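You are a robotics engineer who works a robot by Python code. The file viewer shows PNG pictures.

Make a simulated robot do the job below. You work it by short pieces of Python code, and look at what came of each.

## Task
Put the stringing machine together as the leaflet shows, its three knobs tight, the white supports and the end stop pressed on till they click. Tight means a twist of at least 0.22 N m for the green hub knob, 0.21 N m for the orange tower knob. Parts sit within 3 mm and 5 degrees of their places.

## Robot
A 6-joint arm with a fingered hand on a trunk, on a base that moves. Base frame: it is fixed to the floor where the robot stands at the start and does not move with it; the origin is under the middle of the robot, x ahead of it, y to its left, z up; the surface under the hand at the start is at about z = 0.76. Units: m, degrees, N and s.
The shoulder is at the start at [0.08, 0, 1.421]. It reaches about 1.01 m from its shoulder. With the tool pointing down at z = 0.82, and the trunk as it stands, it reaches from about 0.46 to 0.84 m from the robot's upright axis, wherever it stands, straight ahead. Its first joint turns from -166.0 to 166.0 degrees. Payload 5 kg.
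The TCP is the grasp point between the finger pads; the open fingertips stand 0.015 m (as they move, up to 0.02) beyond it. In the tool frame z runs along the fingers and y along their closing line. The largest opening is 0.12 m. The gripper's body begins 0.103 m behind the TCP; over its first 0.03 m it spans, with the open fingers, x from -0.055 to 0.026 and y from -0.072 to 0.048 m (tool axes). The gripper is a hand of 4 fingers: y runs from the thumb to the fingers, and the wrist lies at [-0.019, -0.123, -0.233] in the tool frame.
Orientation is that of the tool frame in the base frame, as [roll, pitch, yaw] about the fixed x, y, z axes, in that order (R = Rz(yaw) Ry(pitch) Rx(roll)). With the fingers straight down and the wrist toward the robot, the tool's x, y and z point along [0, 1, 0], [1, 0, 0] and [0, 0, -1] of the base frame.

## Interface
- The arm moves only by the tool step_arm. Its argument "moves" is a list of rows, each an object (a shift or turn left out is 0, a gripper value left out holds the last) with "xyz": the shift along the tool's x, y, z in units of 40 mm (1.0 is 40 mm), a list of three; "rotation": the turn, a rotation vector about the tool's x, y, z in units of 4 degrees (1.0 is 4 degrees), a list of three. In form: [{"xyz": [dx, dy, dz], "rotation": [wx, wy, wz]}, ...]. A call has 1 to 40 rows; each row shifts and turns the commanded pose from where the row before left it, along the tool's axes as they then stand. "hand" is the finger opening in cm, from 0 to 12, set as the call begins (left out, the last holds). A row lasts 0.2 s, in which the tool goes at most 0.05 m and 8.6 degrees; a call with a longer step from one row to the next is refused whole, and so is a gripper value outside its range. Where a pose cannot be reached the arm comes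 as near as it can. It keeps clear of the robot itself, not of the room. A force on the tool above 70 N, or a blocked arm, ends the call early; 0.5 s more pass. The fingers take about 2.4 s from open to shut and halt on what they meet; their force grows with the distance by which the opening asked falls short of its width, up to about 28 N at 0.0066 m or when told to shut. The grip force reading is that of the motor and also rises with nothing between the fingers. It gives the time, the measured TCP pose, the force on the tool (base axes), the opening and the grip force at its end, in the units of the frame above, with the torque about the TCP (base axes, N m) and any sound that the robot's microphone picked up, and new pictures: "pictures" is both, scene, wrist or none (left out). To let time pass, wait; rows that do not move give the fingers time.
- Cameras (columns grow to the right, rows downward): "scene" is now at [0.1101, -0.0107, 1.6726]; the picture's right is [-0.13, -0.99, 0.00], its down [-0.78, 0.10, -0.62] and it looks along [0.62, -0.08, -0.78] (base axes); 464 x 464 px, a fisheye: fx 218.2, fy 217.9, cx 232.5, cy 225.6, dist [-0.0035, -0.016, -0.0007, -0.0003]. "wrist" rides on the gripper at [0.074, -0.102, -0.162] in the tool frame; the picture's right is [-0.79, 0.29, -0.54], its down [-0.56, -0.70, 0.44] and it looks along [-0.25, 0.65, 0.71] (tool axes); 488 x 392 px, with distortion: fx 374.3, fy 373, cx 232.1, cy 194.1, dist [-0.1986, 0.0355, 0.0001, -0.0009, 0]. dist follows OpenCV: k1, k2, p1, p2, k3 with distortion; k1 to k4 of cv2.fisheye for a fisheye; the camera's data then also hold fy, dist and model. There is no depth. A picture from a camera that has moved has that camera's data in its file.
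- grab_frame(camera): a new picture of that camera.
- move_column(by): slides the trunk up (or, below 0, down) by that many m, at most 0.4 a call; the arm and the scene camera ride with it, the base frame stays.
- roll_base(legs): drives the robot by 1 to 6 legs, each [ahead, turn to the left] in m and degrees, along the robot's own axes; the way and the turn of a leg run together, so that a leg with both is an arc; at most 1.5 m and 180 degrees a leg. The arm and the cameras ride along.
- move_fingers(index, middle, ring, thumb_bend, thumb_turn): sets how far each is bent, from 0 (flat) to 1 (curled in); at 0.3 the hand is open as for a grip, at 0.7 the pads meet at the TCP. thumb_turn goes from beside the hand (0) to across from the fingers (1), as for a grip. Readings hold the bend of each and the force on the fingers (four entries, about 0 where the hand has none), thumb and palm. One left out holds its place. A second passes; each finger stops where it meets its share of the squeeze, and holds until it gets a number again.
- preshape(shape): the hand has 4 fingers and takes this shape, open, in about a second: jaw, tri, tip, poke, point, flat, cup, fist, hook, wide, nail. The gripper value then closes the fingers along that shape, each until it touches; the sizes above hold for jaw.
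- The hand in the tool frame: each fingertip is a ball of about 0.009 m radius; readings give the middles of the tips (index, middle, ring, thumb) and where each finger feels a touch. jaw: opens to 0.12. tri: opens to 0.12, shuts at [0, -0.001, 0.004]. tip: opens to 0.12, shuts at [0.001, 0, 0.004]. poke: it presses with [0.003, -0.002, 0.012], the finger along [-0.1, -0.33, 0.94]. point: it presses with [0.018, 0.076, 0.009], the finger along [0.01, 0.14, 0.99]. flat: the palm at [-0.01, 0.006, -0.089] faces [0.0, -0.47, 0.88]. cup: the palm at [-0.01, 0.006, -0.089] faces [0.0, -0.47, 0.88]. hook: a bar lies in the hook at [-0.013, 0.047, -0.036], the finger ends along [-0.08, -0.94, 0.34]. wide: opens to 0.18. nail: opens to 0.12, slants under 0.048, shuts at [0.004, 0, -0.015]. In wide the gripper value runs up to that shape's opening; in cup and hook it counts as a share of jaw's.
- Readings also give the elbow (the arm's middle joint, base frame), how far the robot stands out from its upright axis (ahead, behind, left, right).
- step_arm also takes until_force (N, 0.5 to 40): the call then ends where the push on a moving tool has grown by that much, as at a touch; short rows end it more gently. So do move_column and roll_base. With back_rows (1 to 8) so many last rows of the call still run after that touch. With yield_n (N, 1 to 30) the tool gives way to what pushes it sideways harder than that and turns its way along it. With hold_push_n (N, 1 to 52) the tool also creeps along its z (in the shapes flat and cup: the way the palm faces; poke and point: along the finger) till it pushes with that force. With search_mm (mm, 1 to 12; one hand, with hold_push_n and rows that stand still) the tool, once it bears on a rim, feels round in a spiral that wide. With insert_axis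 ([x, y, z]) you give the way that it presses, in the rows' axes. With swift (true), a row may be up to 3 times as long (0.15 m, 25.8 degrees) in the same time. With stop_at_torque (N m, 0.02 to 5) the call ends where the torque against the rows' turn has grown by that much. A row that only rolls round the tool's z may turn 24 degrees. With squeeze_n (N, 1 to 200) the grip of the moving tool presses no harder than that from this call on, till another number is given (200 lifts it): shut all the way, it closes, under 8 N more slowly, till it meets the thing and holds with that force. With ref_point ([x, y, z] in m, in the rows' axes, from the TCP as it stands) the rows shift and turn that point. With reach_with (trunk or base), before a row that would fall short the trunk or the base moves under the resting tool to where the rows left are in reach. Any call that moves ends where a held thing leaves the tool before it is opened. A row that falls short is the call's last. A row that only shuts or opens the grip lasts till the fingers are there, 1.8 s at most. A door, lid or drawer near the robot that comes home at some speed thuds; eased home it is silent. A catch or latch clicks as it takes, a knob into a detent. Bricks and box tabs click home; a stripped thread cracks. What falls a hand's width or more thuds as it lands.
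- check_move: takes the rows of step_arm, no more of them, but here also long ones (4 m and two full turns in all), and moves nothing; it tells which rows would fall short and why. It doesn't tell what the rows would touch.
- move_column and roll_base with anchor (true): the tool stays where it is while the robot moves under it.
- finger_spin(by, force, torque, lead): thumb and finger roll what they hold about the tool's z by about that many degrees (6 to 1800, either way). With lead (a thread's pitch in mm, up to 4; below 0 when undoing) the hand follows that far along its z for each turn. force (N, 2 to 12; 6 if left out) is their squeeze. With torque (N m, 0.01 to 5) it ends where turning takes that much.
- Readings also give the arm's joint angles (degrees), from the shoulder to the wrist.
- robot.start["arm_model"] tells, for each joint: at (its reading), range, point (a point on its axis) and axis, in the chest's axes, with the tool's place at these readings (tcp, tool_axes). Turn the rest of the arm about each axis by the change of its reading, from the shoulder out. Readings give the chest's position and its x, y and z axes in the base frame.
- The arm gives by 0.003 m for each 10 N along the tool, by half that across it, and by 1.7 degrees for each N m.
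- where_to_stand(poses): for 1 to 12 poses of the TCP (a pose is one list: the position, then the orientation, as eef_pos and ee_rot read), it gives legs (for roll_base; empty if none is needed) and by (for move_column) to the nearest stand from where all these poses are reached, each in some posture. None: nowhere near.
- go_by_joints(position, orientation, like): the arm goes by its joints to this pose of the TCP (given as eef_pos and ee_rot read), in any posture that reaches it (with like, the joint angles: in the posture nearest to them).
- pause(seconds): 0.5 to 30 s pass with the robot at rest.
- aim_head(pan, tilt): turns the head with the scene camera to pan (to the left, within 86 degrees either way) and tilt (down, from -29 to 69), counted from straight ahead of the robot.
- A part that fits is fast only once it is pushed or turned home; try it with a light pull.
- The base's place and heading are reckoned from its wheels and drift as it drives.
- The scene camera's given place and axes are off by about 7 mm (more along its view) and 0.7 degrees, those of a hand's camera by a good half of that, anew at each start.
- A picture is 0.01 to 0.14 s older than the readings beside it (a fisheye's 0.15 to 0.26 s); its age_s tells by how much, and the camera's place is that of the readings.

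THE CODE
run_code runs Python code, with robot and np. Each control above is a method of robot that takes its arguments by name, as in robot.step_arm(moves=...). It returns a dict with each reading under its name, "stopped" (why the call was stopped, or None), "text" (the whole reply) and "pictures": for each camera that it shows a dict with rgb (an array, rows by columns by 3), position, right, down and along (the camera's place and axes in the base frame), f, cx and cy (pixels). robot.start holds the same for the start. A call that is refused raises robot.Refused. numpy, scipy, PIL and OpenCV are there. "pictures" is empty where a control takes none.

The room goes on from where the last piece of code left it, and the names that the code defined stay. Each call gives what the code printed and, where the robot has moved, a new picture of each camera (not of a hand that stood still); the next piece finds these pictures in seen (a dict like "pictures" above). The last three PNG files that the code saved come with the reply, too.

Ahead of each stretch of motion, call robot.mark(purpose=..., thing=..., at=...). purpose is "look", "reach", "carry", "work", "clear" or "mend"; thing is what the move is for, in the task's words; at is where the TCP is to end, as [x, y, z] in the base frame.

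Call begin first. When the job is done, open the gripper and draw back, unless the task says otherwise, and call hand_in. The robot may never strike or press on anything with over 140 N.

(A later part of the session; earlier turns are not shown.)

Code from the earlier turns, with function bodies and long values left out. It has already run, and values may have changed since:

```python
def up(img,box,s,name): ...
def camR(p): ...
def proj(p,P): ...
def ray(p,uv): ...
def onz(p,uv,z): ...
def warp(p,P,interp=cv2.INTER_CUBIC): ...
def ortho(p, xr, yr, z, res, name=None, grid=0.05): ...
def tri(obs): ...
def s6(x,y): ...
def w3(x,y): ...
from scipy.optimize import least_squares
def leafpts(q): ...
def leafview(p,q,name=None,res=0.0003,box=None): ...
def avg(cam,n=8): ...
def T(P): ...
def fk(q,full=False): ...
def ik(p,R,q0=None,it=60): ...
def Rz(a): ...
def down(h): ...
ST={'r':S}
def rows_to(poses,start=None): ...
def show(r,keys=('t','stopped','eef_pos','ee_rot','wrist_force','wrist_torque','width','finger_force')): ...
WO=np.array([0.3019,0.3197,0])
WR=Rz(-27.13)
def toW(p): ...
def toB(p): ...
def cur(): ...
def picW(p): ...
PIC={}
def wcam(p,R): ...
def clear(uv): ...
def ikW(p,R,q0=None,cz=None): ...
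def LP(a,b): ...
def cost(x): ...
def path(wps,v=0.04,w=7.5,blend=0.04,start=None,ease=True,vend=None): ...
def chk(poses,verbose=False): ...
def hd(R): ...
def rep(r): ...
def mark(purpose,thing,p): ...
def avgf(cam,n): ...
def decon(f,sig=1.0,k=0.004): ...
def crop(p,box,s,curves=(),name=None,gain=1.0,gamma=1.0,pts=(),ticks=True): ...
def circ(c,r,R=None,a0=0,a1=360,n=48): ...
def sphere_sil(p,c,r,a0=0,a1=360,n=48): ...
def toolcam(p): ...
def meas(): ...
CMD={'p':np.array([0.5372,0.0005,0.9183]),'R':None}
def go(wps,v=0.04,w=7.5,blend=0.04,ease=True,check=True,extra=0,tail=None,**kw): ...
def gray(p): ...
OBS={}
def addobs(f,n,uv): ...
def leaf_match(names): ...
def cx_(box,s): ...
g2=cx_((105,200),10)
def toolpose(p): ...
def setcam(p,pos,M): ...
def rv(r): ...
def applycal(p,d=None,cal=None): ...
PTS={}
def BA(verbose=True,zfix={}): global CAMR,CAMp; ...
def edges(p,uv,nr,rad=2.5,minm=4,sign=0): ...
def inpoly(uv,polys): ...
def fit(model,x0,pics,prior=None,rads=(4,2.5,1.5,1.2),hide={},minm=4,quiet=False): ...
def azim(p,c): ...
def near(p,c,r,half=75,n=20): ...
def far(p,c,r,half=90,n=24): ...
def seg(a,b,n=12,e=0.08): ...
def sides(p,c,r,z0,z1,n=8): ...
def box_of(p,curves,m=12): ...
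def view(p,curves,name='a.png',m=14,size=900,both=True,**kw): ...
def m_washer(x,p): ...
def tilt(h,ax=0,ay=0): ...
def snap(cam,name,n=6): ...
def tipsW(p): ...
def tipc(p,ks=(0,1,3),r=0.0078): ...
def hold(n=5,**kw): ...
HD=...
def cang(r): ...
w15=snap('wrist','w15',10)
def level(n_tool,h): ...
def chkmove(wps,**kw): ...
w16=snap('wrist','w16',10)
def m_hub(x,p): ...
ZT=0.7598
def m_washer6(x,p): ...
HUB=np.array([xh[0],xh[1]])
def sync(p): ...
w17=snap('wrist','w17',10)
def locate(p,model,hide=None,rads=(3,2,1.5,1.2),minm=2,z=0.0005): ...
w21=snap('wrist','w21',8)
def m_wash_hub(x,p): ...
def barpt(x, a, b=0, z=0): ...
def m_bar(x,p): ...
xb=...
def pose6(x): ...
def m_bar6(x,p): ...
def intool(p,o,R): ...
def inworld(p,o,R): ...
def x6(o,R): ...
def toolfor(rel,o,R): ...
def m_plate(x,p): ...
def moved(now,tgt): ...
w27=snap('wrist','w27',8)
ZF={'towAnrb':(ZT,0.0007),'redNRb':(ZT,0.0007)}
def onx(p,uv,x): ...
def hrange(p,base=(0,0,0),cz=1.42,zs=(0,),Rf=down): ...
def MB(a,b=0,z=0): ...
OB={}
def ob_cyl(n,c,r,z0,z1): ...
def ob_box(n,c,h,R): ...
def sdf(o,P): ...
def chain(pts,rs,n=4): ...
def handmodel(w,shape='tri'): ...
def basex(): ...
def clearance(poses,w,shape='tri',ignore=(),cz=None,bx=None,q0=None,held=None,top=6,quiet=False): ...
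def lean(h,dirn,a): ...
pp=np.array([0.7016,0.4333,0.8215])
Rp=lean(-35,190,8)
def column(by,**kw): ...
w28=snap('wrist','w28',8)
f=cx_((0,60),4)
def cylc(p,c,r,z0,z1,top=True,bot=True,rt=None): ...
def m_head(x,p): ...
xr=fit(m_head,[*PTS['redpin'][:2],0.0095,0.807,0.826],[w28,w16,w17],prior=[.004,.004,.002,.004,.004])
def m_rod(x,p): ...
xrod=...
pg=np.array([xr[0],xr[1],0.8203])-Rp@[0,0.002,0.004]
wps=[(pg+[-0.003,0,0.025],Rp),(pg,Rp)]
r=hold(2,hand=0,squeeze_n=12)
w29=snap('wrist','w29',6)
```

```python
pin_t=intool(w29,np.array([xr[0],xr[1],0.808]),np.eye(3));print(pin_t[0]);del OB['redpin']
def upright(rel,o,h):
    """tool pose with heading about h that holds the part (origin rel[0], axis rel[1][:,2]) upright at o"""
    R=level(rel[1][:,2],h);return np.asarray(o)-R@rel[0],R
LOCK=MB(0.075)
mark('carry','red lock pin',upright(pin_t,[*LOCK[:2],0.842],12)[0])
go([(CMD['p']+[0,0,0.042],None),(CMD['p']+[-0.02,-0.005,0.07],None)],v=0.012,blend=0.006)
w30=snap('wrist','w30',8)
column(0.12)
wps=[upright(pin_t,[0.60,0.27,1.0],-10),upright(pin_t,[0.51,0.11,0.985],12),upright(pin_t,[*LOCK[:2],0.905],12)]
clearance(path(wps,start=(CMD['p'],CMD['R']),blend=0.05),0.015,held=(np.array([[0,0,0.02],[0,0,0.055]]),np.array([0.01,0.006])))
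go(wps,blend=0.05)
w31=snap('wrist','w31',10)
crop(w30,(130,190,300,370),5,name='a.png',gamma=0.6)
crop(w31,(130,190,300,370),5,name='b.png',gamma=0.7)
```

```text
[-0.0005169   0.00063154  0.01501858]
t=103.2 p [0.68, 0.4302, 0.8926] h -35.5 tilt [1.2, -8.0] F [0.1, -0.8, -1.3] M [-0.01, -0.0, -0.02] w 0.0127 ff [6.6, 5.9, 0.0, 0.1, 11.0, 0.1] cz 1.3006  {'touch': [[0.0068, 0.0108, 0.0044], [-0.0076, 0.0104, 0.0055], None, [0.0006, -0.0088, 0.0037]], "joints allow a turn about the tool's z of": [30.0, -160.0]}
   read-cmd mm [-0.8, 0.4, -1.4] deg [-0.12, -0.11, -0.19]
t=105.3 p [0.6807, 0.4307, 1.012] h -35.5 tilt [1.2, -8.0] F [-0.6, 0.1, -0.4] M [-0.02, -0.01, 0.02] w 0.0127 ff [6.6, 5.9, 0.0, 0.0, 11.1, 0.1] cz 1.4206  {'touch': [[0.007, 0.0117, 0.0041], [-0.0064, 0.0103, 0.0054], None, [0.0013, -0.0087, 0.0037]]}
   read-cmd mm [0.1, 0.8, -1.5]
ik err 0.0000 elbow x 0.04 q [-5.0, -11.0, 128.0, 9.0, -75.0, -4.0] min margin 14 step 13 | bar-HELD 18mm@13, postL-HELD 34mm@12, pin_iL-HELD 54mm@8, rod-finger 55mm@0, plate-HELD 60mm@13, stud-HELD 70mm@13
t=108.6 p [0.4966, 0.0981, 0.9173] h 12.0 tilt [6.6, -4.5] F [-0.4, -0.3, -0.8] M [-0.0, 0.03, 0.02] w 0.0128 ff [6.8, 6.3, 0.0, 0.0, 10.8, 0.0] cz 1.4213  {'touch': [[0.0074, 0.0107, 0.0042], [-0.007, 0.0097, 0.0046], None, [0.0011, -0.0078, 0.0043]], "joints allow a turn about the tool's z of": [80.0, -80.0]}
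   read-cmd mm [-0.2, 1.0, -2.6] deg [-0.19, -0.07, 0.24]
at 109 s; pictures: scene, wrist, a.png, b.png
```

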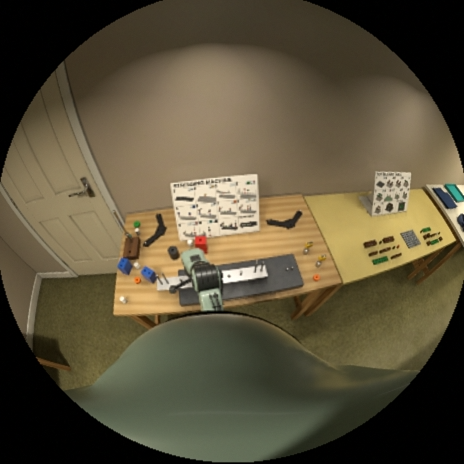

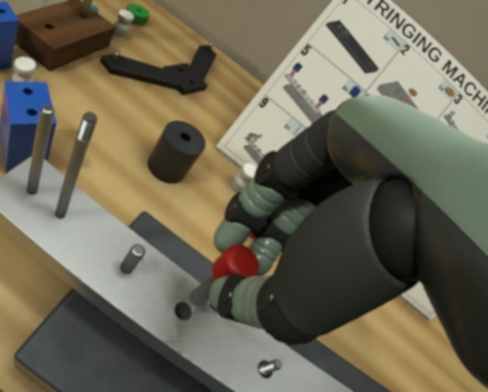

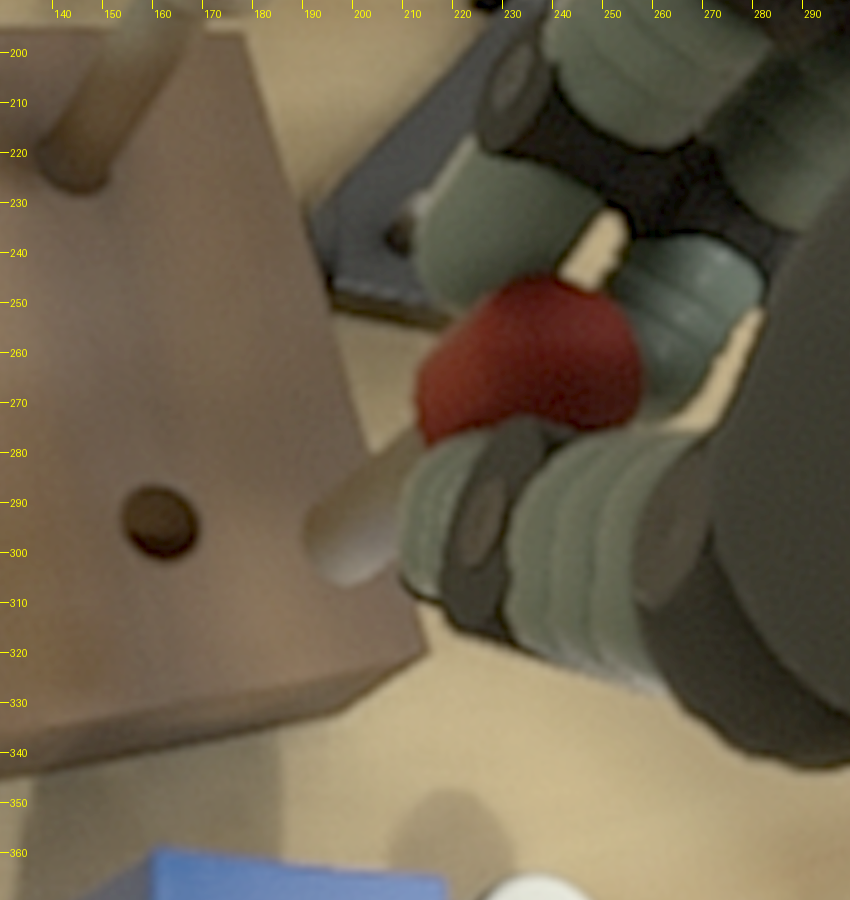

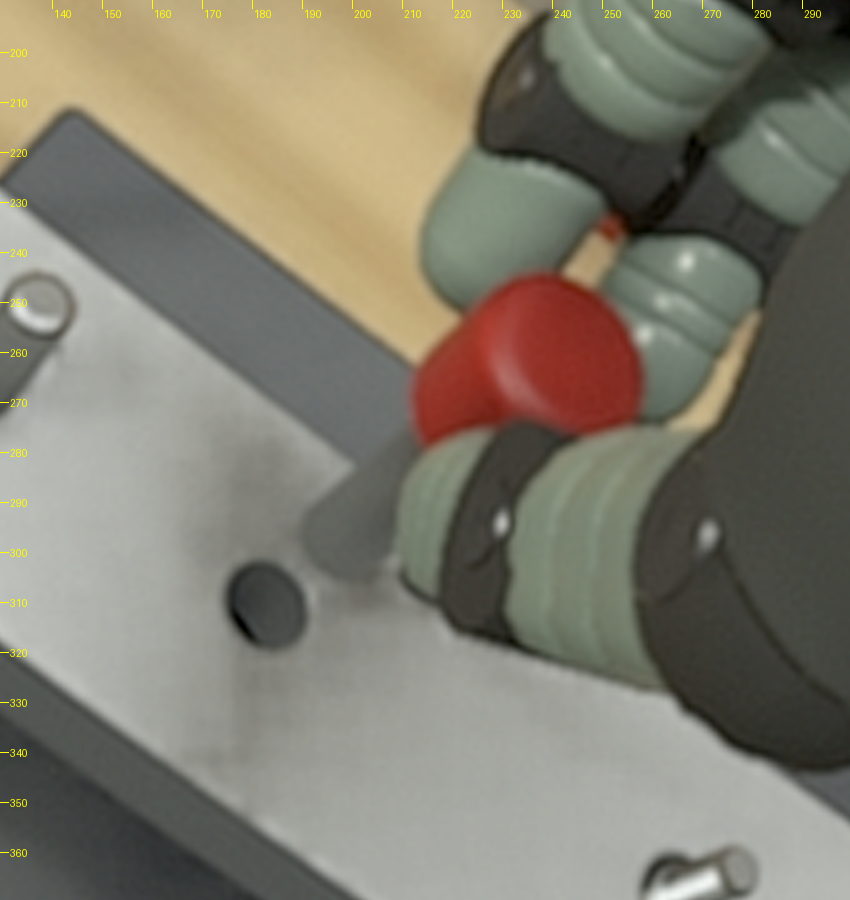

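```python
def cyl3(p,o,R,r,z0,z1,top=True,bot=True,n=8,h=80):
    """silhouette of a cylinder with axis R[:,2] through o"""
    cl=R.T@(p['position']-o);a=np.degrees(np.arctan2(cl[1],cl[0]));hh=np.degrees(np.arccos(min(r/np.hypot(*cl[:2]),1)))
    out=[seg(o+R@[r*np.cos(t),r*np.sin(t),z0],o+R@[r*np.cos(t),r*np.sin(t),z1],n) for t in np.radians([a-hh,a+hh])]
    if top:out.append(circ(o+R@[0,0,z1],r,R,a+180-h,a+180+h,20))
    if bot:out.append(circ(o+R@[0,0,z0],r,R,a-h,a+h,20))
    return out
def m_pin(x,p):
    o=np.array(x[:3]);R=rv([x[3],x[4],0]);return cyl3(p,o,R,0.0103,0.0012,0.0177)+cyl3(p,o,R,x[6],-x[5],-0.008,top=False)
THUMB=[(206,392),(206,285),(216,274),(235,271),(272,272),(300,200),(488,200),(488,392)]
o,R=inworld(w31,*pin_t)
xpn=fit(m_pin,[*o,0,0,0.042,0.0055],[w31],hide={'w31':[THUMB]},prior=[.001,.001,.0007,.02,.02,.01,.001]);print(np.degrees(xpn[3:5]),xpn[:3]-o)
view(w31,m_pin(xpn,w31),size=600,gamma=0.8)
BD=dict(w=0.028,t=0.0194,L=0.236,lock=0.075,post=0.1247,hp=0.029,rp=0.0045,pi=0.185,po=0.212,hi=0.098,ho=0.080,r=0.004)
def m_barM(x,p,D=None,ends=(1,-1),pins=True):
    D=D or BD;o,R=pose6(x);B=lambda a,b=0,z=0:o+R@[b,a,z];w,t,L=D['w'],D['t'],D['L']
    c_=[seg(B(-L,w,t),B(L,w,t),90,.01),seg(B(-L,-w,t),B(L,-w,t),90,.01),seg(B(-L,-w,0),B(L,-w,0),90,.01)]
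    for s in ends:
        c_+=[seg(B(s*L,-w,t),B(s*L,w,t),10),circ(B(s*D['lock'],0,t),0.0065,R,n=24)]+cyl3(p,B(s*D['post'],0,t),R,D['rp'],0,D['hp'],n=5)
        if pins:c_+=cyl3(p,B(s*D['pi'],0,t),R,D['r'],0,D['hi'],n=16)+cyl3(p,B(s*D['po'],0,t),R,D['r'],0,D['ho'],n=16)
    return c_
HCL=[(188,296),(205,275),(208,232),(236,190),(262,155),(335,100),(360,92),(395,97),(488,145),(488,392),(440,330),(415,290),(340,330),(300,346),(262,332),(215,318),(195,310)]
HD['w31']=[HCL]
keys=['L','pi','po','hi','ho','r','rp','hp','post']
def mm(x,p):
    D=dict(BD);D.update(zip(keys,x[6:]))
    return m_barM(x[:6] if p is w31 else [*xb[:3],0,0,xb[3]],p,D)
x=fit(mm,[*HUB,0.8218,0,0,np.radians(1.9)]+[BD[k] for k in keys],[w31,PIC['w1'],PIC['w3'],w21],hide=HD,prior=[.002,.002,.001,.003,.003,.02]+[.004]*5+[.001,.001,.003,.002],rads=(4,3,2,1.5,1.2))
BD.update(zip(keys,x[6:]));xbar=x[:6];print(np.degrees(x[5]),{k:round(v,4) for k,v in BD.items()})
crop(w31,(0,90,300,392),4,m_barM(xbar,w31),name='b.png')
```

```text
fit [0.4994, 0.0993, 0.9045, 0.0089, 0.0018, 0.0398, 0.0059] sd(e-3) [0.42, 0.09, 0.47, 5.42, 17.39, 1.27, 0.15] n 63 med px 0.12
[0.51181083 0.10308245] [0.00049697 0.00026193 0.00099076]
fit [0.5002, 0.0248, 0.8222, 0.0035, -0.0018, 0.0333, 0.2351, 0.1848, 0.212, 0.0975, 0.077, 0.0036, 0.0046, 0.0277, 0.1249] sd(e-3) [0.13, 0.05, 0.2, 0.95, 1.28, 0.61, 0.07, 0.05, 0.05, 0.16, 0.14, 0.02, 0.03, 0.1, 0.04] n 995 med px 0.16
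1.9078788754339107 {'w': 0.028, 't': 0.0194, 'L': np.float64(0.2351), 'lock': 0.075, 'post': np.float64(0.1249), 'hp': np.float64(0.0277), 'rp': np.float64(0.0046), 'pi': np.float64(0.1848), 'po': np.float64(0.212), 'hi': np.float64(0.0975), 'ho': np.float64(0.077), 'r': np.float64(0.0036)}
at 109 s; pictures: a.png, b.png
```

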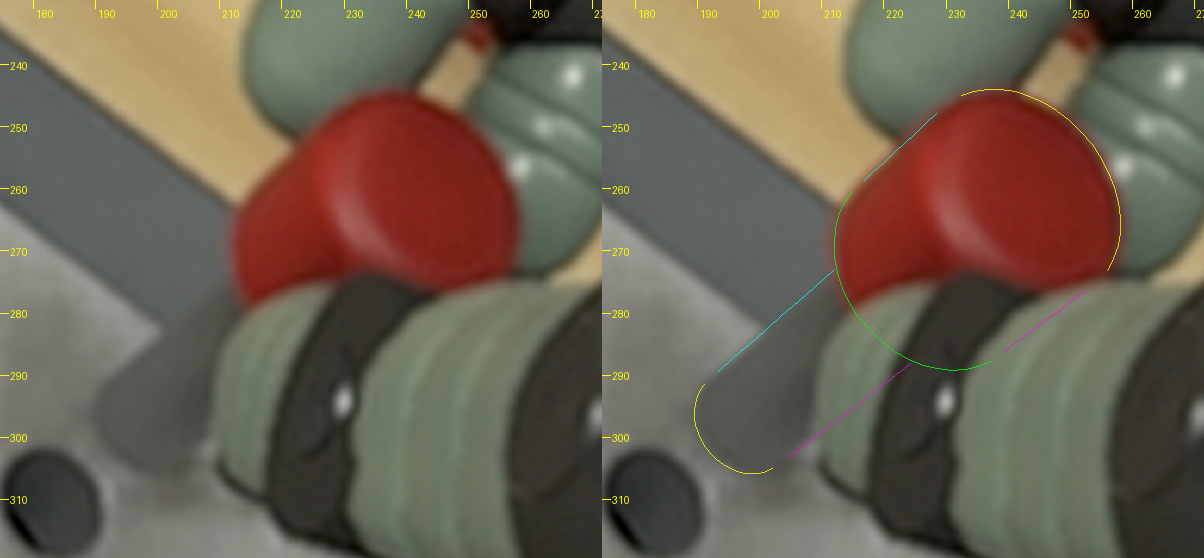

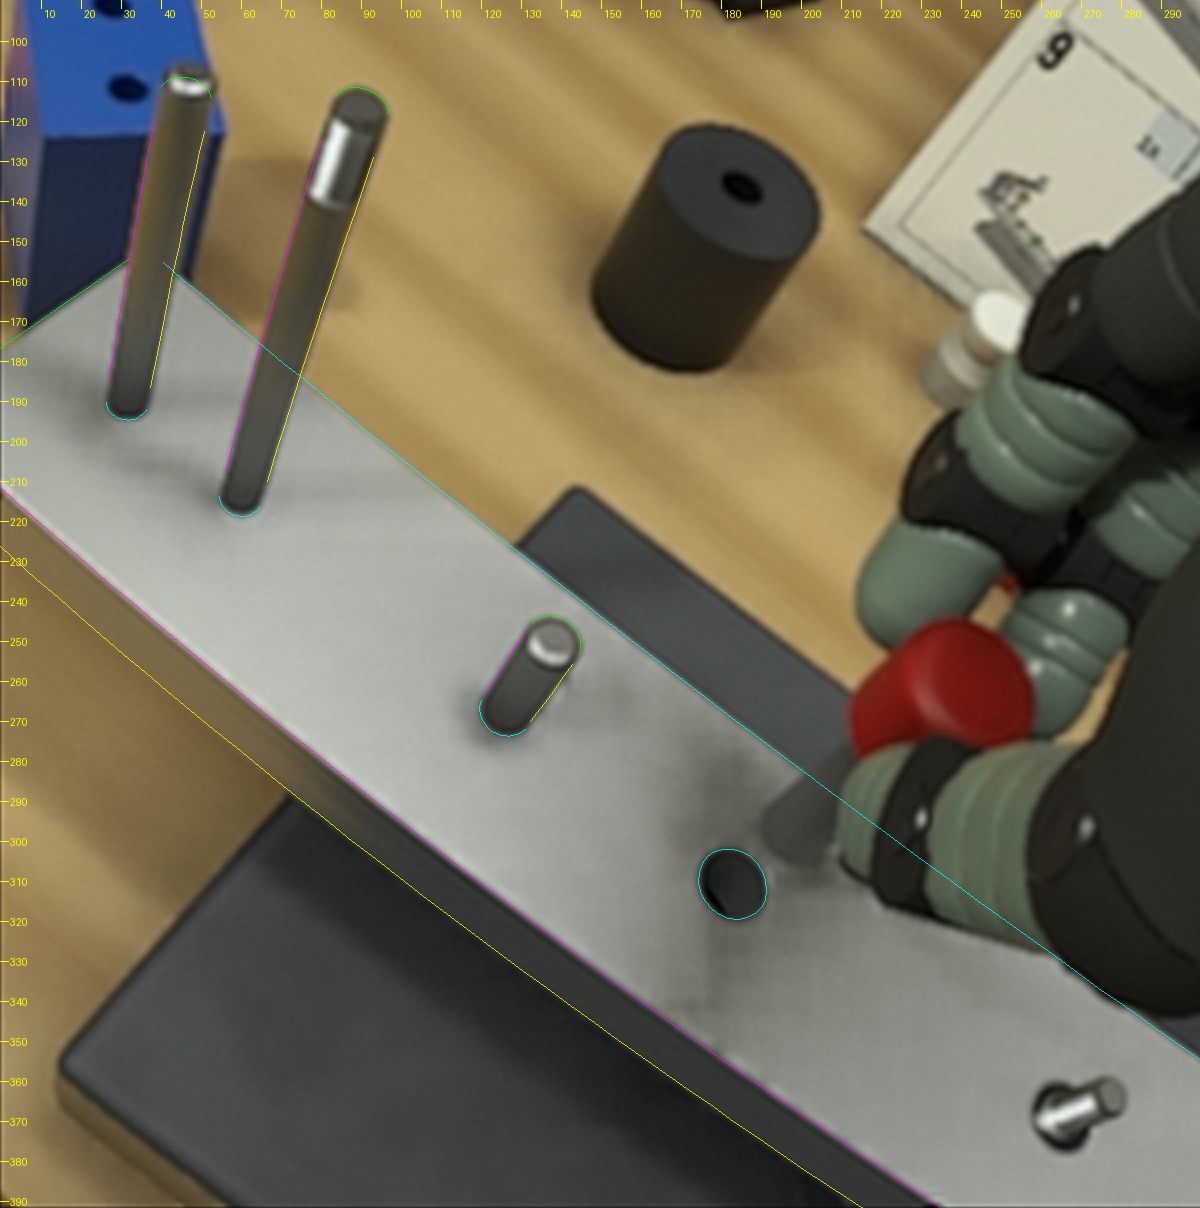

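```python
o,R=pose6(xbar);hole=o+R@[0,0.075,BD['t']]
Rpn=rv([xpn[3],xpn[4],0]);tip=xpn[:3]+Rpn@[0,0,-xpn[5]];print(tip,hole)
pin_t=intool(w31,xpn[:3],Rpn)
go([moved((tip,Rpn),(hole+[0,0,0.003],np.eye(3)))],v=0.008)
w32=snap('wrist','w32',8);HD['w32']=[HCL]
xb2=fit(lambda x,p:m_barM(x,p),xbar,[w32],hide=HD,prior=[.002,.002,.001,.003,.003,.01])
o,R=pose6(xb2);hole=o+R@[0,0.075,BD['t']]
po,pR=inworld(w32,*pin_t);tip=po+pR@[0,0,-xpn[5]];print(tip,hole,np.degrees(xb2[5]))
crop(w32,(165,235,265,335),9,[circ(tip,0.0059),circ(hole,0.0065)],name='a.png',gamma=0.8)
```

```text
[0.49930178 0.09969259 0.86474203] [0.49766472 0.09967366 0.84184094]
t=109.8 p [0.4953, 0.0978, 0.8985] h 12.0 tilt [6.6, -4.5] F [-0.5, 0.1, -0.6] M [-0.01, -0.03, 0.01] w 0.0124 ff [7.3, 6.6, 0.1, 0.0, 10.2, 0.0] cz 1.4213  {'touch': [[0.0076, 0.0115, 0.0046], [-0.0073, 0.0095, 0.005], None, [0.0015, -0.0084, 0.0039]], "joints allow a turn about the tool's z of": [80.0, -90.0]}
   read-cmd mm [0.3, -0.1, -0.7] deg [0.38, 0.06, 0.17]
fit [0.5004, 0.0239, 0.8218, 0.0001, -0.0019, 0.0331] sd(e-3) [0.08, 0.04, 0.12, 0.69, 0.82, 0.51] n 311 med px 0.14
[0.49740659 0.09962304 0.84492534] [0.49786893 0.09890464 0.84119183] 1.895320647142581
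at 110 s; pictures: scene, wrist, a.png
```

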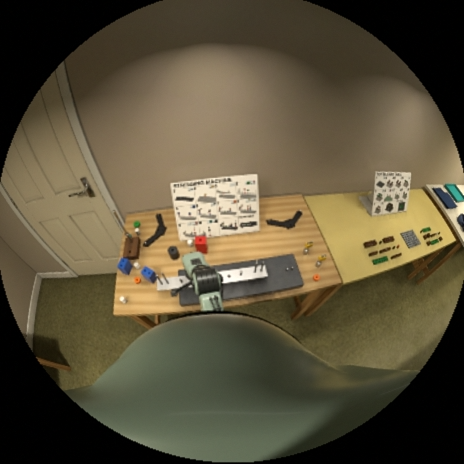

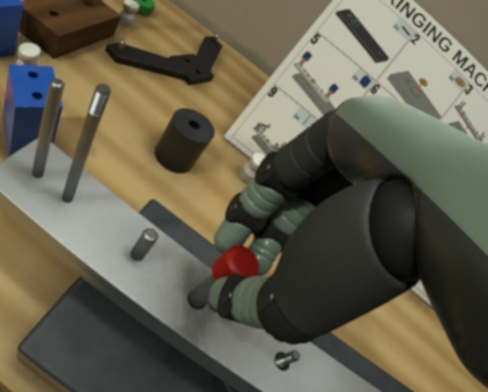

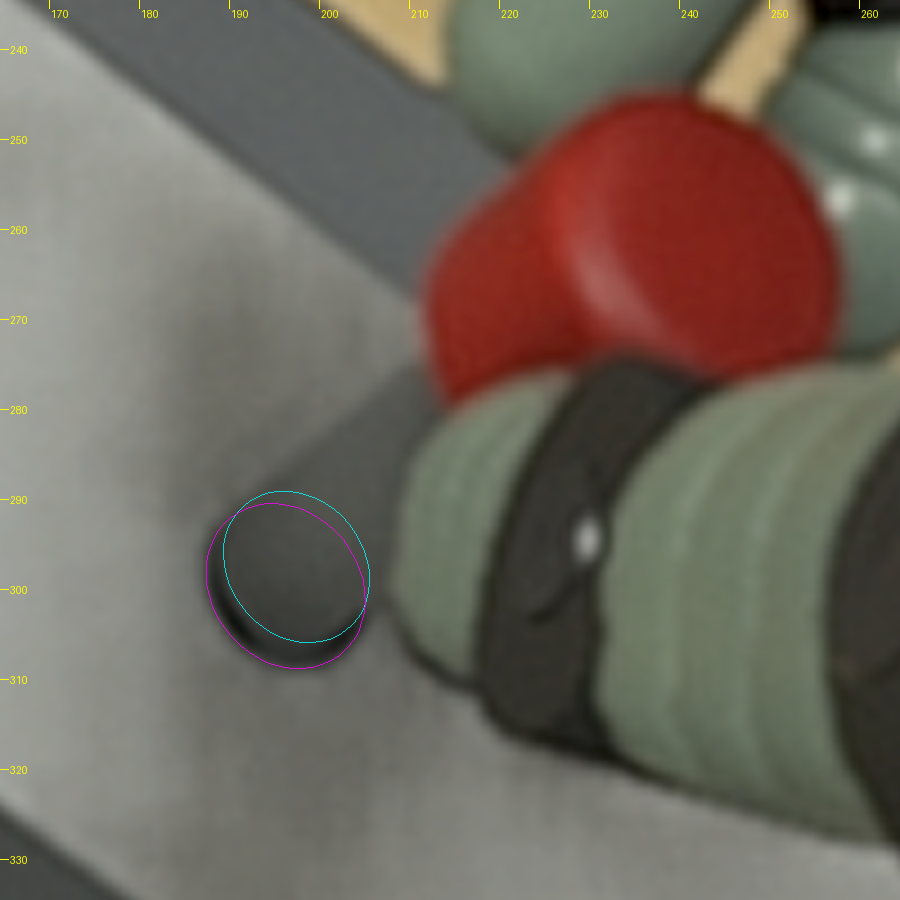

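```python
corr=np.r_[(hole-tip)[:2],0]
p0=CMD['p'].copy()
mark('work','red lock pin',p0+corr+[0,0,-0.044])
r=go([(p0+corr+[0,0,-0.0015],None),(p0+corr+[0,0,-0.046],None)],v=0.004,blend=0.0005,ease=False,until_force=5)
print('sunk',p0[2]-cur()[0][2])
```

```text
t=112.8 p [0.4954, 0.0974, 0.86] h 12.0 tilt [6.6, -4.4] F [-0.4, 0.1, 1.0] M [-0.01, 0.02, 0.01] w 0.012 ff [7.6, 6.6, 0.0, 0.1, 12.8, 0.0] cz 1.4213 STOP:stopped in row 12: the force on the tool changed by as much as was asked; the commanded pose now lies on the row's line, as far along as the tool got {'touch': [[0.0065, 0.0112, 0.004], [-0.0067, 0.0099, 0.0045], None, [0.0014, -0.0098, 0.0061]], "joints allow a turn about the tool's z of": [90.0, -100.0], 'stopped in row 12': "the force on the tool changed by as much as was asked; the commanded pose now lies on the row's line, as far along as the tool got"}
sunk 0.03899093800632103
at 113 s; pictures: scene, wrist
```

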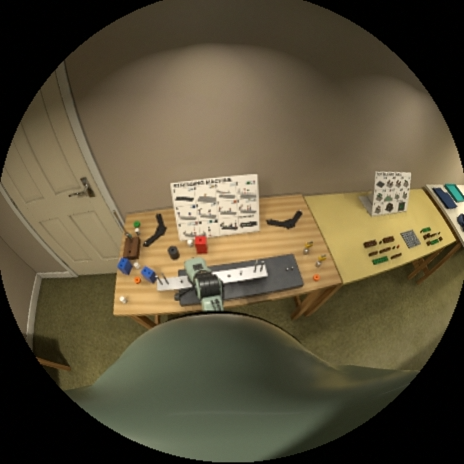

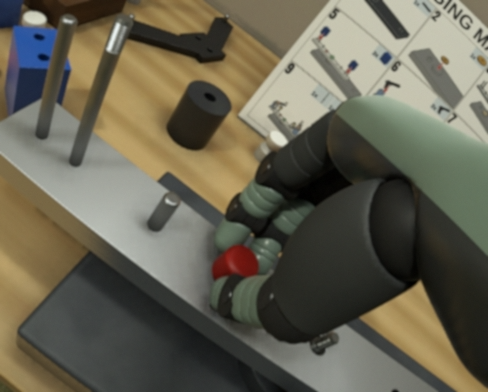

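```python
mark('clear','red lock pin',CMD['p']+[0,0,0.06])
hold(1,hand=3.2)
r=go([(CMD['p']+[0,0,0.04],None),(CMD['p']+[0.015,0,0.075],down(15))],v=0.03,blend=0.015)
w33=snap('wrist','w33',8);HD['w33']=[HCL[2:]+[(195,330),(200,295),(225,275)]]
xb3=fit(lambda x,p:m_barM(x,p),xbar,[w33],hide=HD,prior=[.002,.002,.001,.003,.003,.01]);print(np.degrees(xb3[5]))
o,R=pose6(xb3);hole=o+R@[0,0.075,BD['t']]
xx=fit(lambda x,p:cyl3(p,hole+x,np.eye(3),0.0103,0.0012,0.0177),[0,0,0],[w33],prior=[.0004,.0004,.005],hide=HD)
view(w33,cyl3(w33,hole+xx,np.eye(3),0.0103,0.0012,0.0177),size=450)
def octa(p,o,R,a,z0,z1,n=8):
    """prism with n flats, apothem a; flats face 0,360/n.. about R's z"""
    rr=a/np.cos(np.pi/n);an=(np.arange(n)-.5)*2*np.pi/n;V=lambda k,z:o+R@[rr*np.cos(an[k%n]),rr*np.sin(an[k%n]),z]
    cl=R.T@(p['position']-o);out=[]
    for k in range(n):
        out.append(seg(V(k,z1),V(k+1,z1),6,.15))
    return out,[seg(V(k,z0),V(k+1,z0),6,.15) for k in range(n)],[np.dot(cl[:2],[np.cos(k*2*np.pi/n),np.sin(k*2*np.pi/n)])>a for k in range(n)]
def m_knob(x,p,vis=None):
    o=np.array([x[0],x[1],ZT]);R=Rz(np.degrees(x[2]));t_,b_,v_=octa(p,o,R,x[3],0,x[4])
    d=p['position']-np.r_[PTS[KN][:2],0];az=np.degrees(np.arctan2(d[1],d[0]))
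    return t_+[b_[k] for k in range(8) if np.cos(np.radians(k*45+KA-az))>0.35]+[circ(o+[0,0,x[4]],x[5],n=14)]
KN='green';best=None
for KA in(0,11,22,33):
    x=fit(m_knob,[*PTS['green'][:2],np.radians(KA),0.0195,0.0195,0.004],[w28,PIC['w29'],w30],prior=[.003,.003,.2,.002,.002,.001],rads=(2.5,1.5,1.2))
```

```text
t=114.5 p [0.4957, 0.0972, 0.8592] h 12.0 tilt [6.6, -4.5] F [0.0, 0.6, -1.0] M [-0.02, 0.02, 0.01] w 0.0357 ff [0.0, 0.1, 0.0, 0.0, 0.6, 0.1] cz 1.4213  {'mean force': [0.39, -0.11, 1.44], 'touch': [None, None, None, [-0.0074, -0.0293, 0.0141]], "joints allow a turn about the tool's z of": [90.0, -100.0]}
t=116.0 p [0.5097, 0.0968, 0.9334] h 14.8 tilt [-0.3, -0.3] F [0.1, -0.8, 0.7] M [0.0, -0.02, 0.02] w 0.0336 ff [0.1, 0.1, 0.0, 0.0, 0.1, 0.0] cz 1.4213  {"joints allow a turn about the tool's z of": [70.0, -70.0]}
   read-cmd mm [-0.7, -0.7, -1.6] deg [-0.34, -0.3, -0.17]
fit [0.5005, 0.0243, 0.8223, 0.0, -0.0004, 0.0459] sd(e-3) [0.08, 0.04, 0.15, 0.76, 0.84, 0.45] n 294 med px 0.13
2.630889427704705
fit [-0.0004, 0.0, 0.0021] sd(e-3) [0.23, 0.11, 0.51] n 56 med px 0.11
fit [0.9032, 0.4318, -0.0145, 0.0193, 0.0186, 0.0036] sd(e-3) [0.17, 0.09, 12.35, 0.05, 0.16, 0.08] n 224 med px 0.22
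fit [0.9027, 0.432, -0.0112, 0.0193, 0.019, 0.0036] sd(e-3) [0.18, 0.1, 12.26, 0.05, 0.17, 0.08] n 218 med px 0.22
fit [0.9032, 0.4318, 0.4453, 0.0198, 0.0187, 0.0036] sd(e-3) [0.19, 0.1, 16.29, 0.07, 0.17, 0.08] n 218 med px 0.32
fit [0.9029, 0.432, 0.7672, 0.0193, 0.0188, 0.0036] sd(e-3) [0.18, 0.09, 12.2, 0.05, 0.16, 0.08] n 214 med px 0.20
at 116 s; pictures: scene, wrist, a.png
```

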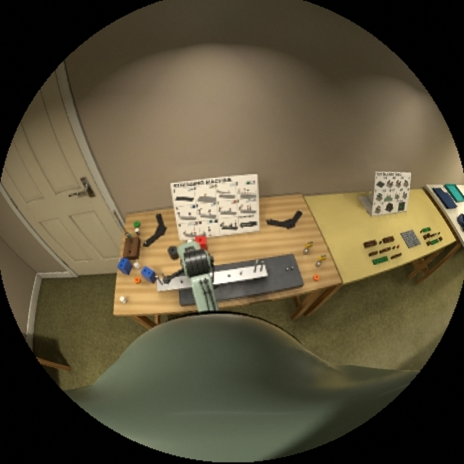

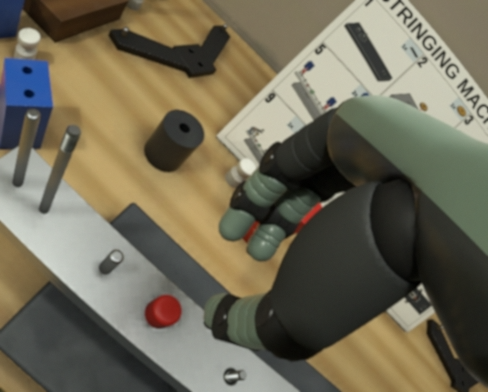

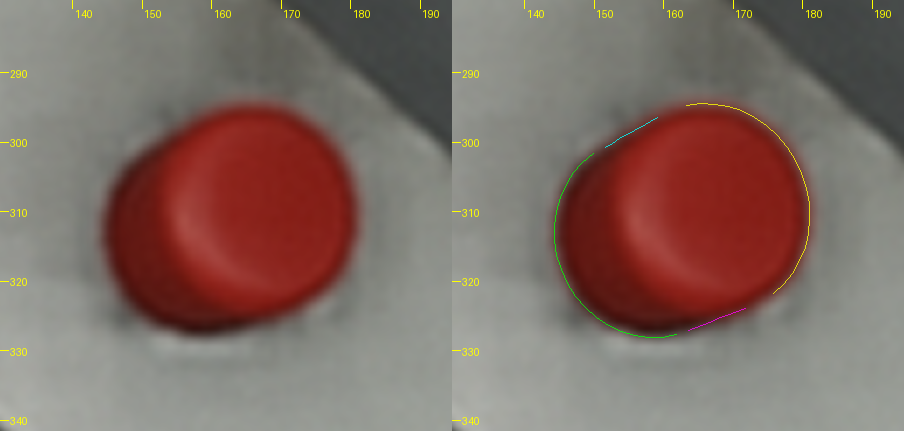

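```python
KA=0;xg=fit(m_knob,[*PTS['green'][:2],0,0.0195,0.0195,0.004],[w28,PIC['w29'],w30],prior=[.003,.003,.2,.002,.002,.001],rads=(2.5,1.5,1.2))
view(w28,m_knob(xg,w28),size=450)
ob_cyl('redpin',LOCK,0.0103,0.84,0.861)
pk=np.array([xg[0],xg[1],0.7765])
for h in(66,89):
  for bx,cz in((0.14,1.2),(0.17,1.25),(0.2,1.3),(0.2,1.25),(0.24,1.32)):
    print(h,bx,cz,end=' ')
    clearance([(pk+[0,0,z],down(h)) for z in(0.12,0.06,0.03,0)],0.055,shape='tip',ignore=['green','table'],cz=cz,bx=bx,q0=np.array([-25,60,40,30,-70,-50.]),top=4)
```

```text
fit [0.9032, 0.4318, -0.0145, 0.0193, 0.0186, 0.0036] sd(e-3) [0.17, 0.09, 12.35, 0.05, 0.16, 0.08] n 224 med px 0.22
66 0.14 1.2 ik err 0.0000 elbow x 0.42 q [-26.0, 64.0, 25.0, 26.0, -61.0, -48.0] min margin 23 step 8 | white4-thumb 26mm@3, wall-palm 38mm@0, rod-camera 42mm@1, stop-thumb 73mm@3
66 0.17 1.25 ik err 0.0000 elbow x 0.40 q [-27.0, 55.0, 36.0, 25.0, -63.0, -46.0] min margin 34 step 7 | white4-thumb 26mm@3, wall-palm 38mm@0, rod-camera 42mm@1, stop-thumb 73mm@3
66 0.2 1.3 ik err 0.0000 elbow x 0.37 q [-28.0, 48.0, 40.0, 25.0, -60.0, -45.0] min margin 37 step 8 | white4-thumb 26mm@3, wall-palm 38mm@0, rod-camera 42mm@1, stop-thumb 73mm@3
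66 0.2 1.25 ik err 0.0000 elbow x 0.37 q [-28.0, 47.0, 50.0, 24.0, -69.0, -41.0] min margin 31 step 7 | white4-thumb 26mm@3, wall-palm 38mm@0, rod-camera 42mm@1, pin_iL-arm 54mm@3
66 0.24 1.32 ik err 0.0000 elbow x 0.33 q [-29.0, 40.0, 52.0, 24.0, -63.0, -42.0] min margin 35 step 8 | white4-thumb 26mm@3, wall-palm 38mm@0, rod-camera 42mm@1, stop-thumb 73mm@3
89 0.14 1.2 ik err 0.0384 elbow x 0.45 q [-24.0, 75.0, 2.0, 35.0, -64.0, -77.0] min margin 0 step 4 | white4-thumb 41mm@3, wall-palm 45mm@0, stop-finger 64mm@3, leaflet-arm 69mm@3
89 0.17 1.25 ik err 0.0256 elbow x 0.42 q [-25.0, 61.0, 24.0, 34.0, -70.0, -71.0] min margin 20 step 5 | white4-thumb 41mm@3, wall-arm 44mm@0, stop-finger 64mm@3, leaflet-arm 65mm@3
89 0.2 1.3 ik err 0.0190 elbow x 0.41 q [-26.0, 58.0, 22.0, 35.0, -65.0, -74.0] min margin 16 step 15 | white4-thumb 41mm@3, wall-arm 44mm@1, stop-finger 64mm@3, leaflet-arm 65mm@3
89 0.2 1.25 ik err 0.0000 elbow x 0.41 q [-26.0, 64.0, 16.0, 36.0, -66.0, -74.0] min margin 14 step 14 | white4-thumb 41mm@3, wall-arm 44mm@0, stop-finger 64mm@3, leaflet-arm 65mm@3
89 0.24 1.32 ik err 0.0000 elbow x 0.38 q [-27.0, 52.0, 29.0, 36.0, -66.0, -72.0] min margin 27 step 10 | white4-thumb 41mm@3, wall-arm 44mm@2, leaflet-arm 63mm@3, stop-finger 64mm@3
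at 116 s; pictures: a.png
```

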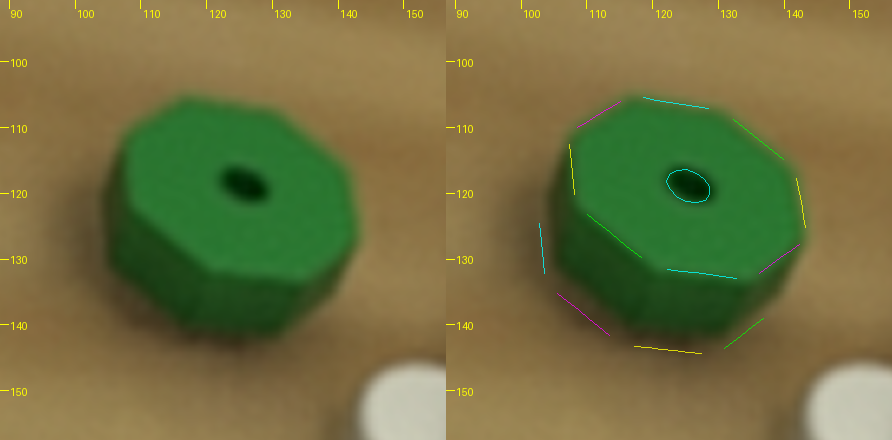

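```python
def roll(d):
    b0=toW(ST['r']['chest position']);r=rep(robot.roll_base(legs=[[d,0]]));b1=toW(ST['r']['chest position']);print('base',b1.round(4),r['robot x, y, heading'])
    CMD['p'],CMD['R']=cur();return r
def plan(wps,**kw): return path(wps,start=(CMD['p'],CMD['R']),**kw)
hg=63
st=(CMD['p']+[0.15,0,0],CMD['R'])
wps=[([0.74,0.2,1.02],down(30)),([0.88,0.36,1.05],down(55)),([0.900,0.428,1.05],down(hg))]
q,e,_=clearance(path(wps,start=st,blend=0.06),0.06,bx=0.15)
for dz in(0.05,0.1,0.15,0.2): clearance([(np.array([0.9,0.428,1.05-dz]),down(hg))],0.06,bx=0.15,cz=1.42-dz,q0=q,top=3)
mark('reach','green hub knob',pk)
roll(0.15)
```

```text
ik err 0.0000 elbow x 0.11 q [-26.0, 58.0, 47.0, 22.0, -74.0, -37.0] min margin 18 step 11 | wall-palm 41mm@13, block-finger 82mm@0, leaflet-curled 103mm@6, rod-thumb 107mm@13, weight-finger 128mm@0, bar-thumb 133mm@0
ik err 0.0000 elbow x 0.41 q [-26.0, 58.0, 47.0, 22.0, -75.0, -37.0] min margin 40 step 0 | wall-palm 41mm@0, rod-thumb 101mm@0, collar-thumb 161mm@0
ik err 0.0000 elbow x 0.41 q [-26.0, 58.0, 47.0, 22.0, -75.0, -37.0] min margin 40 step 0 | wall-palm 41mm@0, rod-camera 84mm@0, collar-thumb 127mm@0
ik err 0.0000 elbow x 0.41 q [-26.0, 58.0, 47.0, 22.0, -75.0, -37.0] min margin 40 step 0 | wall-palm 41mm@0, rod-camera 49mm@0, white4-thumb 96mm@0
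ik err 0.0000 elbow x 0.41 q [-26.0, 58.0, 47.0, 22.0, -75.0, -37.0] min margin 40 step 0 | rod-camera 38mm@0, wall-palm 41mm@0, white4-thumb 51mm@0
t=118.0 p [0.6588, 0.0986, 0.9346] h 14.9 tilt [-0.4, -0.4] F [-0.1, 0.0, 0.6] M [0.02, -0.01, -0.01] w 0.0336 ff [0.0, 0.0, 0.0, 0.1, 0.1, 0.1] cz 1.4209  
base [1.4840e-01 7.0000e-04 1.4209e+00] [0.4321, 0.2515, -26.7]
at 118 s; pictures: scene, wrist
```

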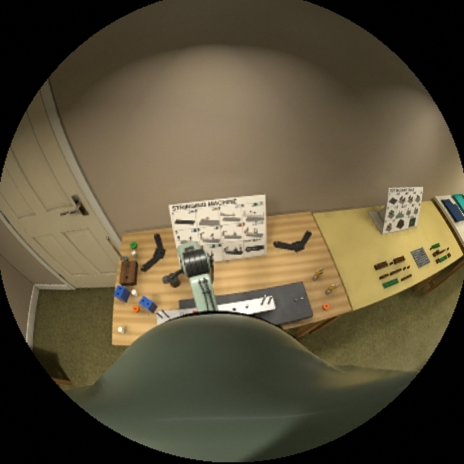

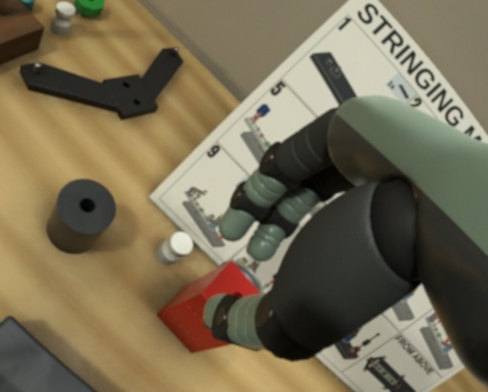

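```python
w34=snap('wrist','w34',8);s34=snap('scene','s34',6)
crop(w34,(0,0,260,280),5,name='a.png',gamma=0.7,pts=[PTS[k] for k in('wthole','V1a','V1b','V1n','V1f','white3','white4','leafBL','holdFR','green')])
```

```text
at 118 s; pictures: a.png
```

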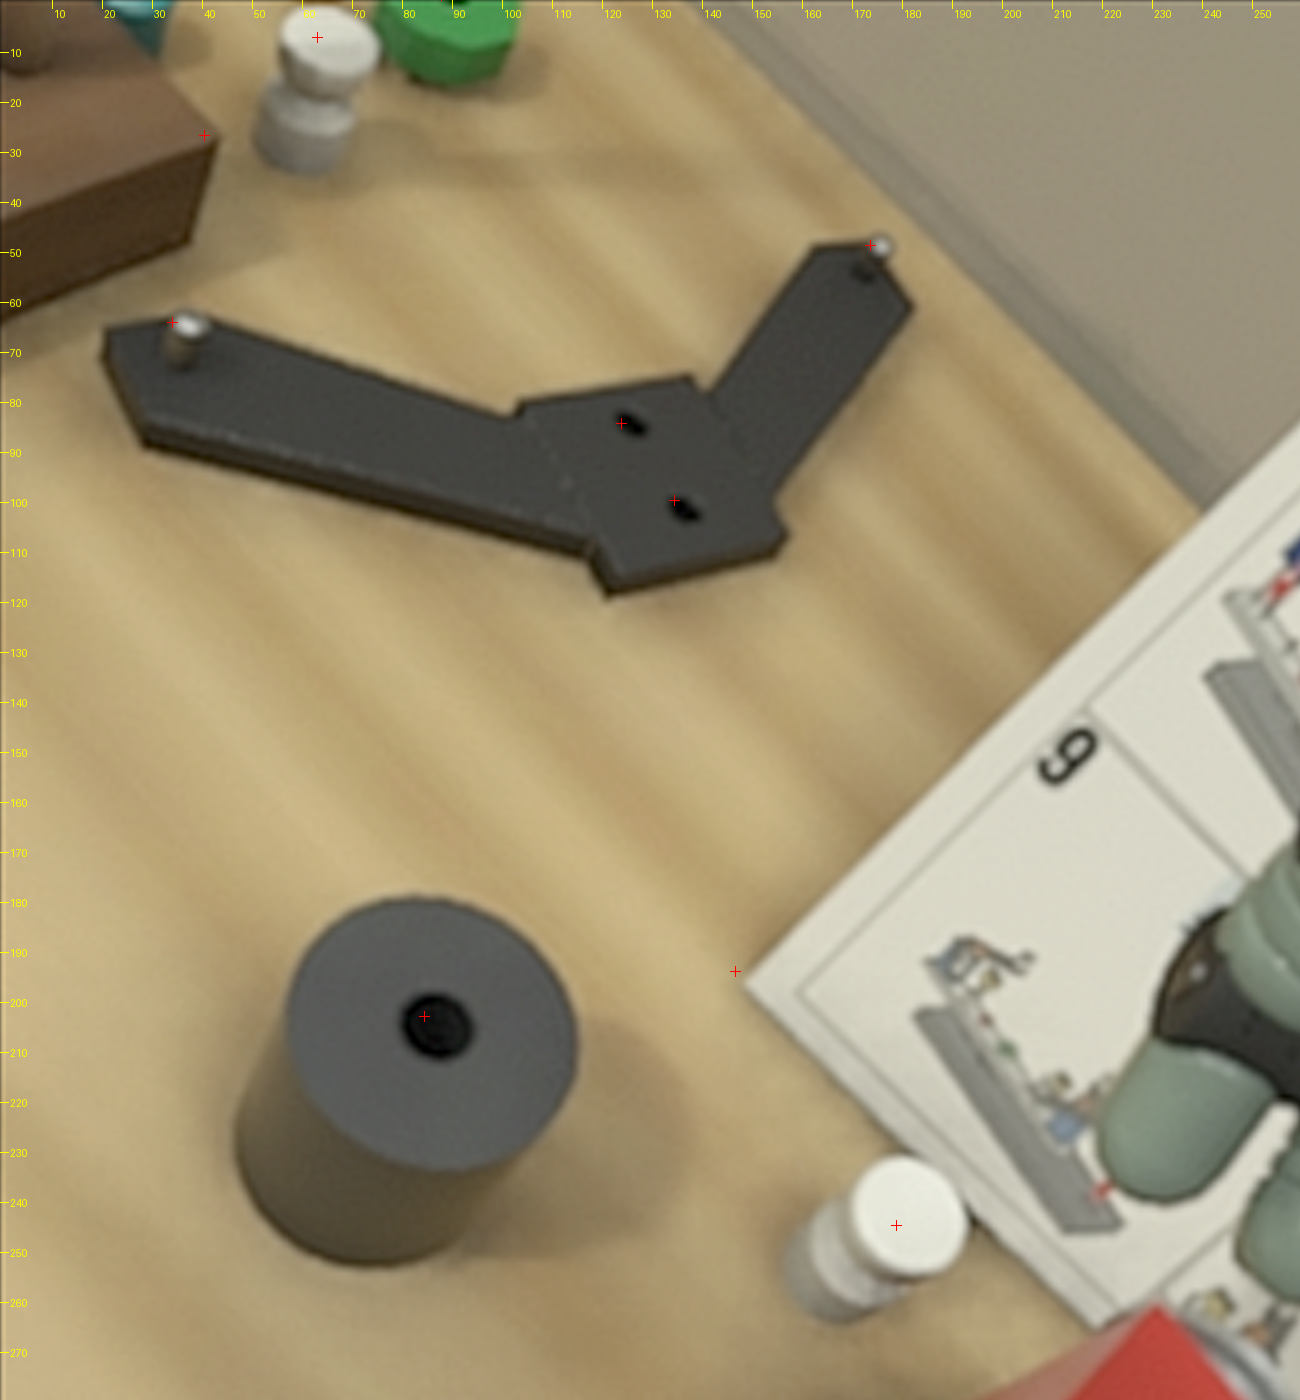

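```python
def reframe(dxy,dyaw,about,pics=()):
    """true = Rz(dyaw)(believed-about)+about+dxy"""
    global WO,WR
    D=Rz(dyaw);a=np.array([about[0],about[1],0]);tr=a+np.r_[dxy,0]-D@a
    WRn=WR@D.T;WO=WO-WRn@tr;WR=WRn
    CMD['p']=D@CMD['p']+tr;CMD['R']=D@CMD['R']
    for p in pics:
        if p['cam']=='wrist':
            t,R=toolpose(p);p['tp']=(D@t+tr,D@R)
        else: p['pos0']=D@p['pos0']+tr;p['R0']=D@p['R0']
        applycal(p)
def refix(p,obs,pics=()):
    t,_=toolpose(p);X=np.array([PTS[k] for k in obs]);U=np.array(list(obs.values()));a=t*[1,1,0]
    def res(x): return np.r_[(proj(p,(X-a-[x[0],x[1],x[3]])@Rz(x[2])+a)-U).ravel()/0.5,x[2]/0.5,x[3]/0.0006]
    r=least_squares(res,[0,0,0,0],x_scale=[.001,.001,.1,.001],loss='soft_l1');print('drift mm',(r.x[:2]*1e3).round(1),'deg %.2f'%r.x[2],'dz %.1f'%(r.x[3]*1e3),'res',(r.fun[:-2]*.5).round(1).tolist())
    reframe(r.x[:2],r.x[2],a,[p]+list(pics))
f=cx_((0,0),5)
o34=dict(wthole=f(437,1026),V1a=f(632,424),V1n=f(186,323),V1f=f(880,246),white4=f(329,42),leafBL=f(744,983),holdFR=f(220,136))
refix(w34,o34,[s34])
for k,v in {**o34,'V1b':f(685,509),'white3':f(909,1215)}.items():addobs(k,'w34',v)
sync(w34)
go(wps,blend=0.06,hand=5.6)
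column(-0.2)
w35=snap('wrist','w35',8)
crop(w35,(60,120,300,392),5,m_knob(xg,w35),name='a.png',gamma=0.8)
```

```text
drift mm [-0.5  1.8] deg 0.21 dz -0.5 res [-0.1, -1.1, 0.1, 0.7, -0.3, 0.5, 0.2, 0.7, 0.0, -0.2, 0.4, -1.6, -0.6, 0.4]
t=121.4 p [0.9018, 0.4284, 1.0502] h 63.2 tilt [-0.2, 0.3] F [0.0, -1.1, -0.2] M [-0.01, -0.02, 0.01] w 0.0557 ff [0.0, 0.0, 0.0, 0.0, 0.0, 0.1] cz 1.421  {"joints allow a turn about the tool's z of": [90.0, -10.0]}
   read-cmd mm [1.8, 0.4, 0.2] deg [-0.18, 0.31, 0.24]
t=124.2 p [0.901, 0.4274, 0.8498] h 63.2 tilt [-0.1, 0.2] F [0.6, -0.3, 0.1] M [0.01, -0.02, 0.02] w 0.0557 ff [0.0, 0.0, 0.1, 0.0, 0.0, 0.1] cz 1.2205  
   read-cmd mm [0.4, -0.7, -0.3]
at 124 s; pictures: scene, wrist, a.png
```

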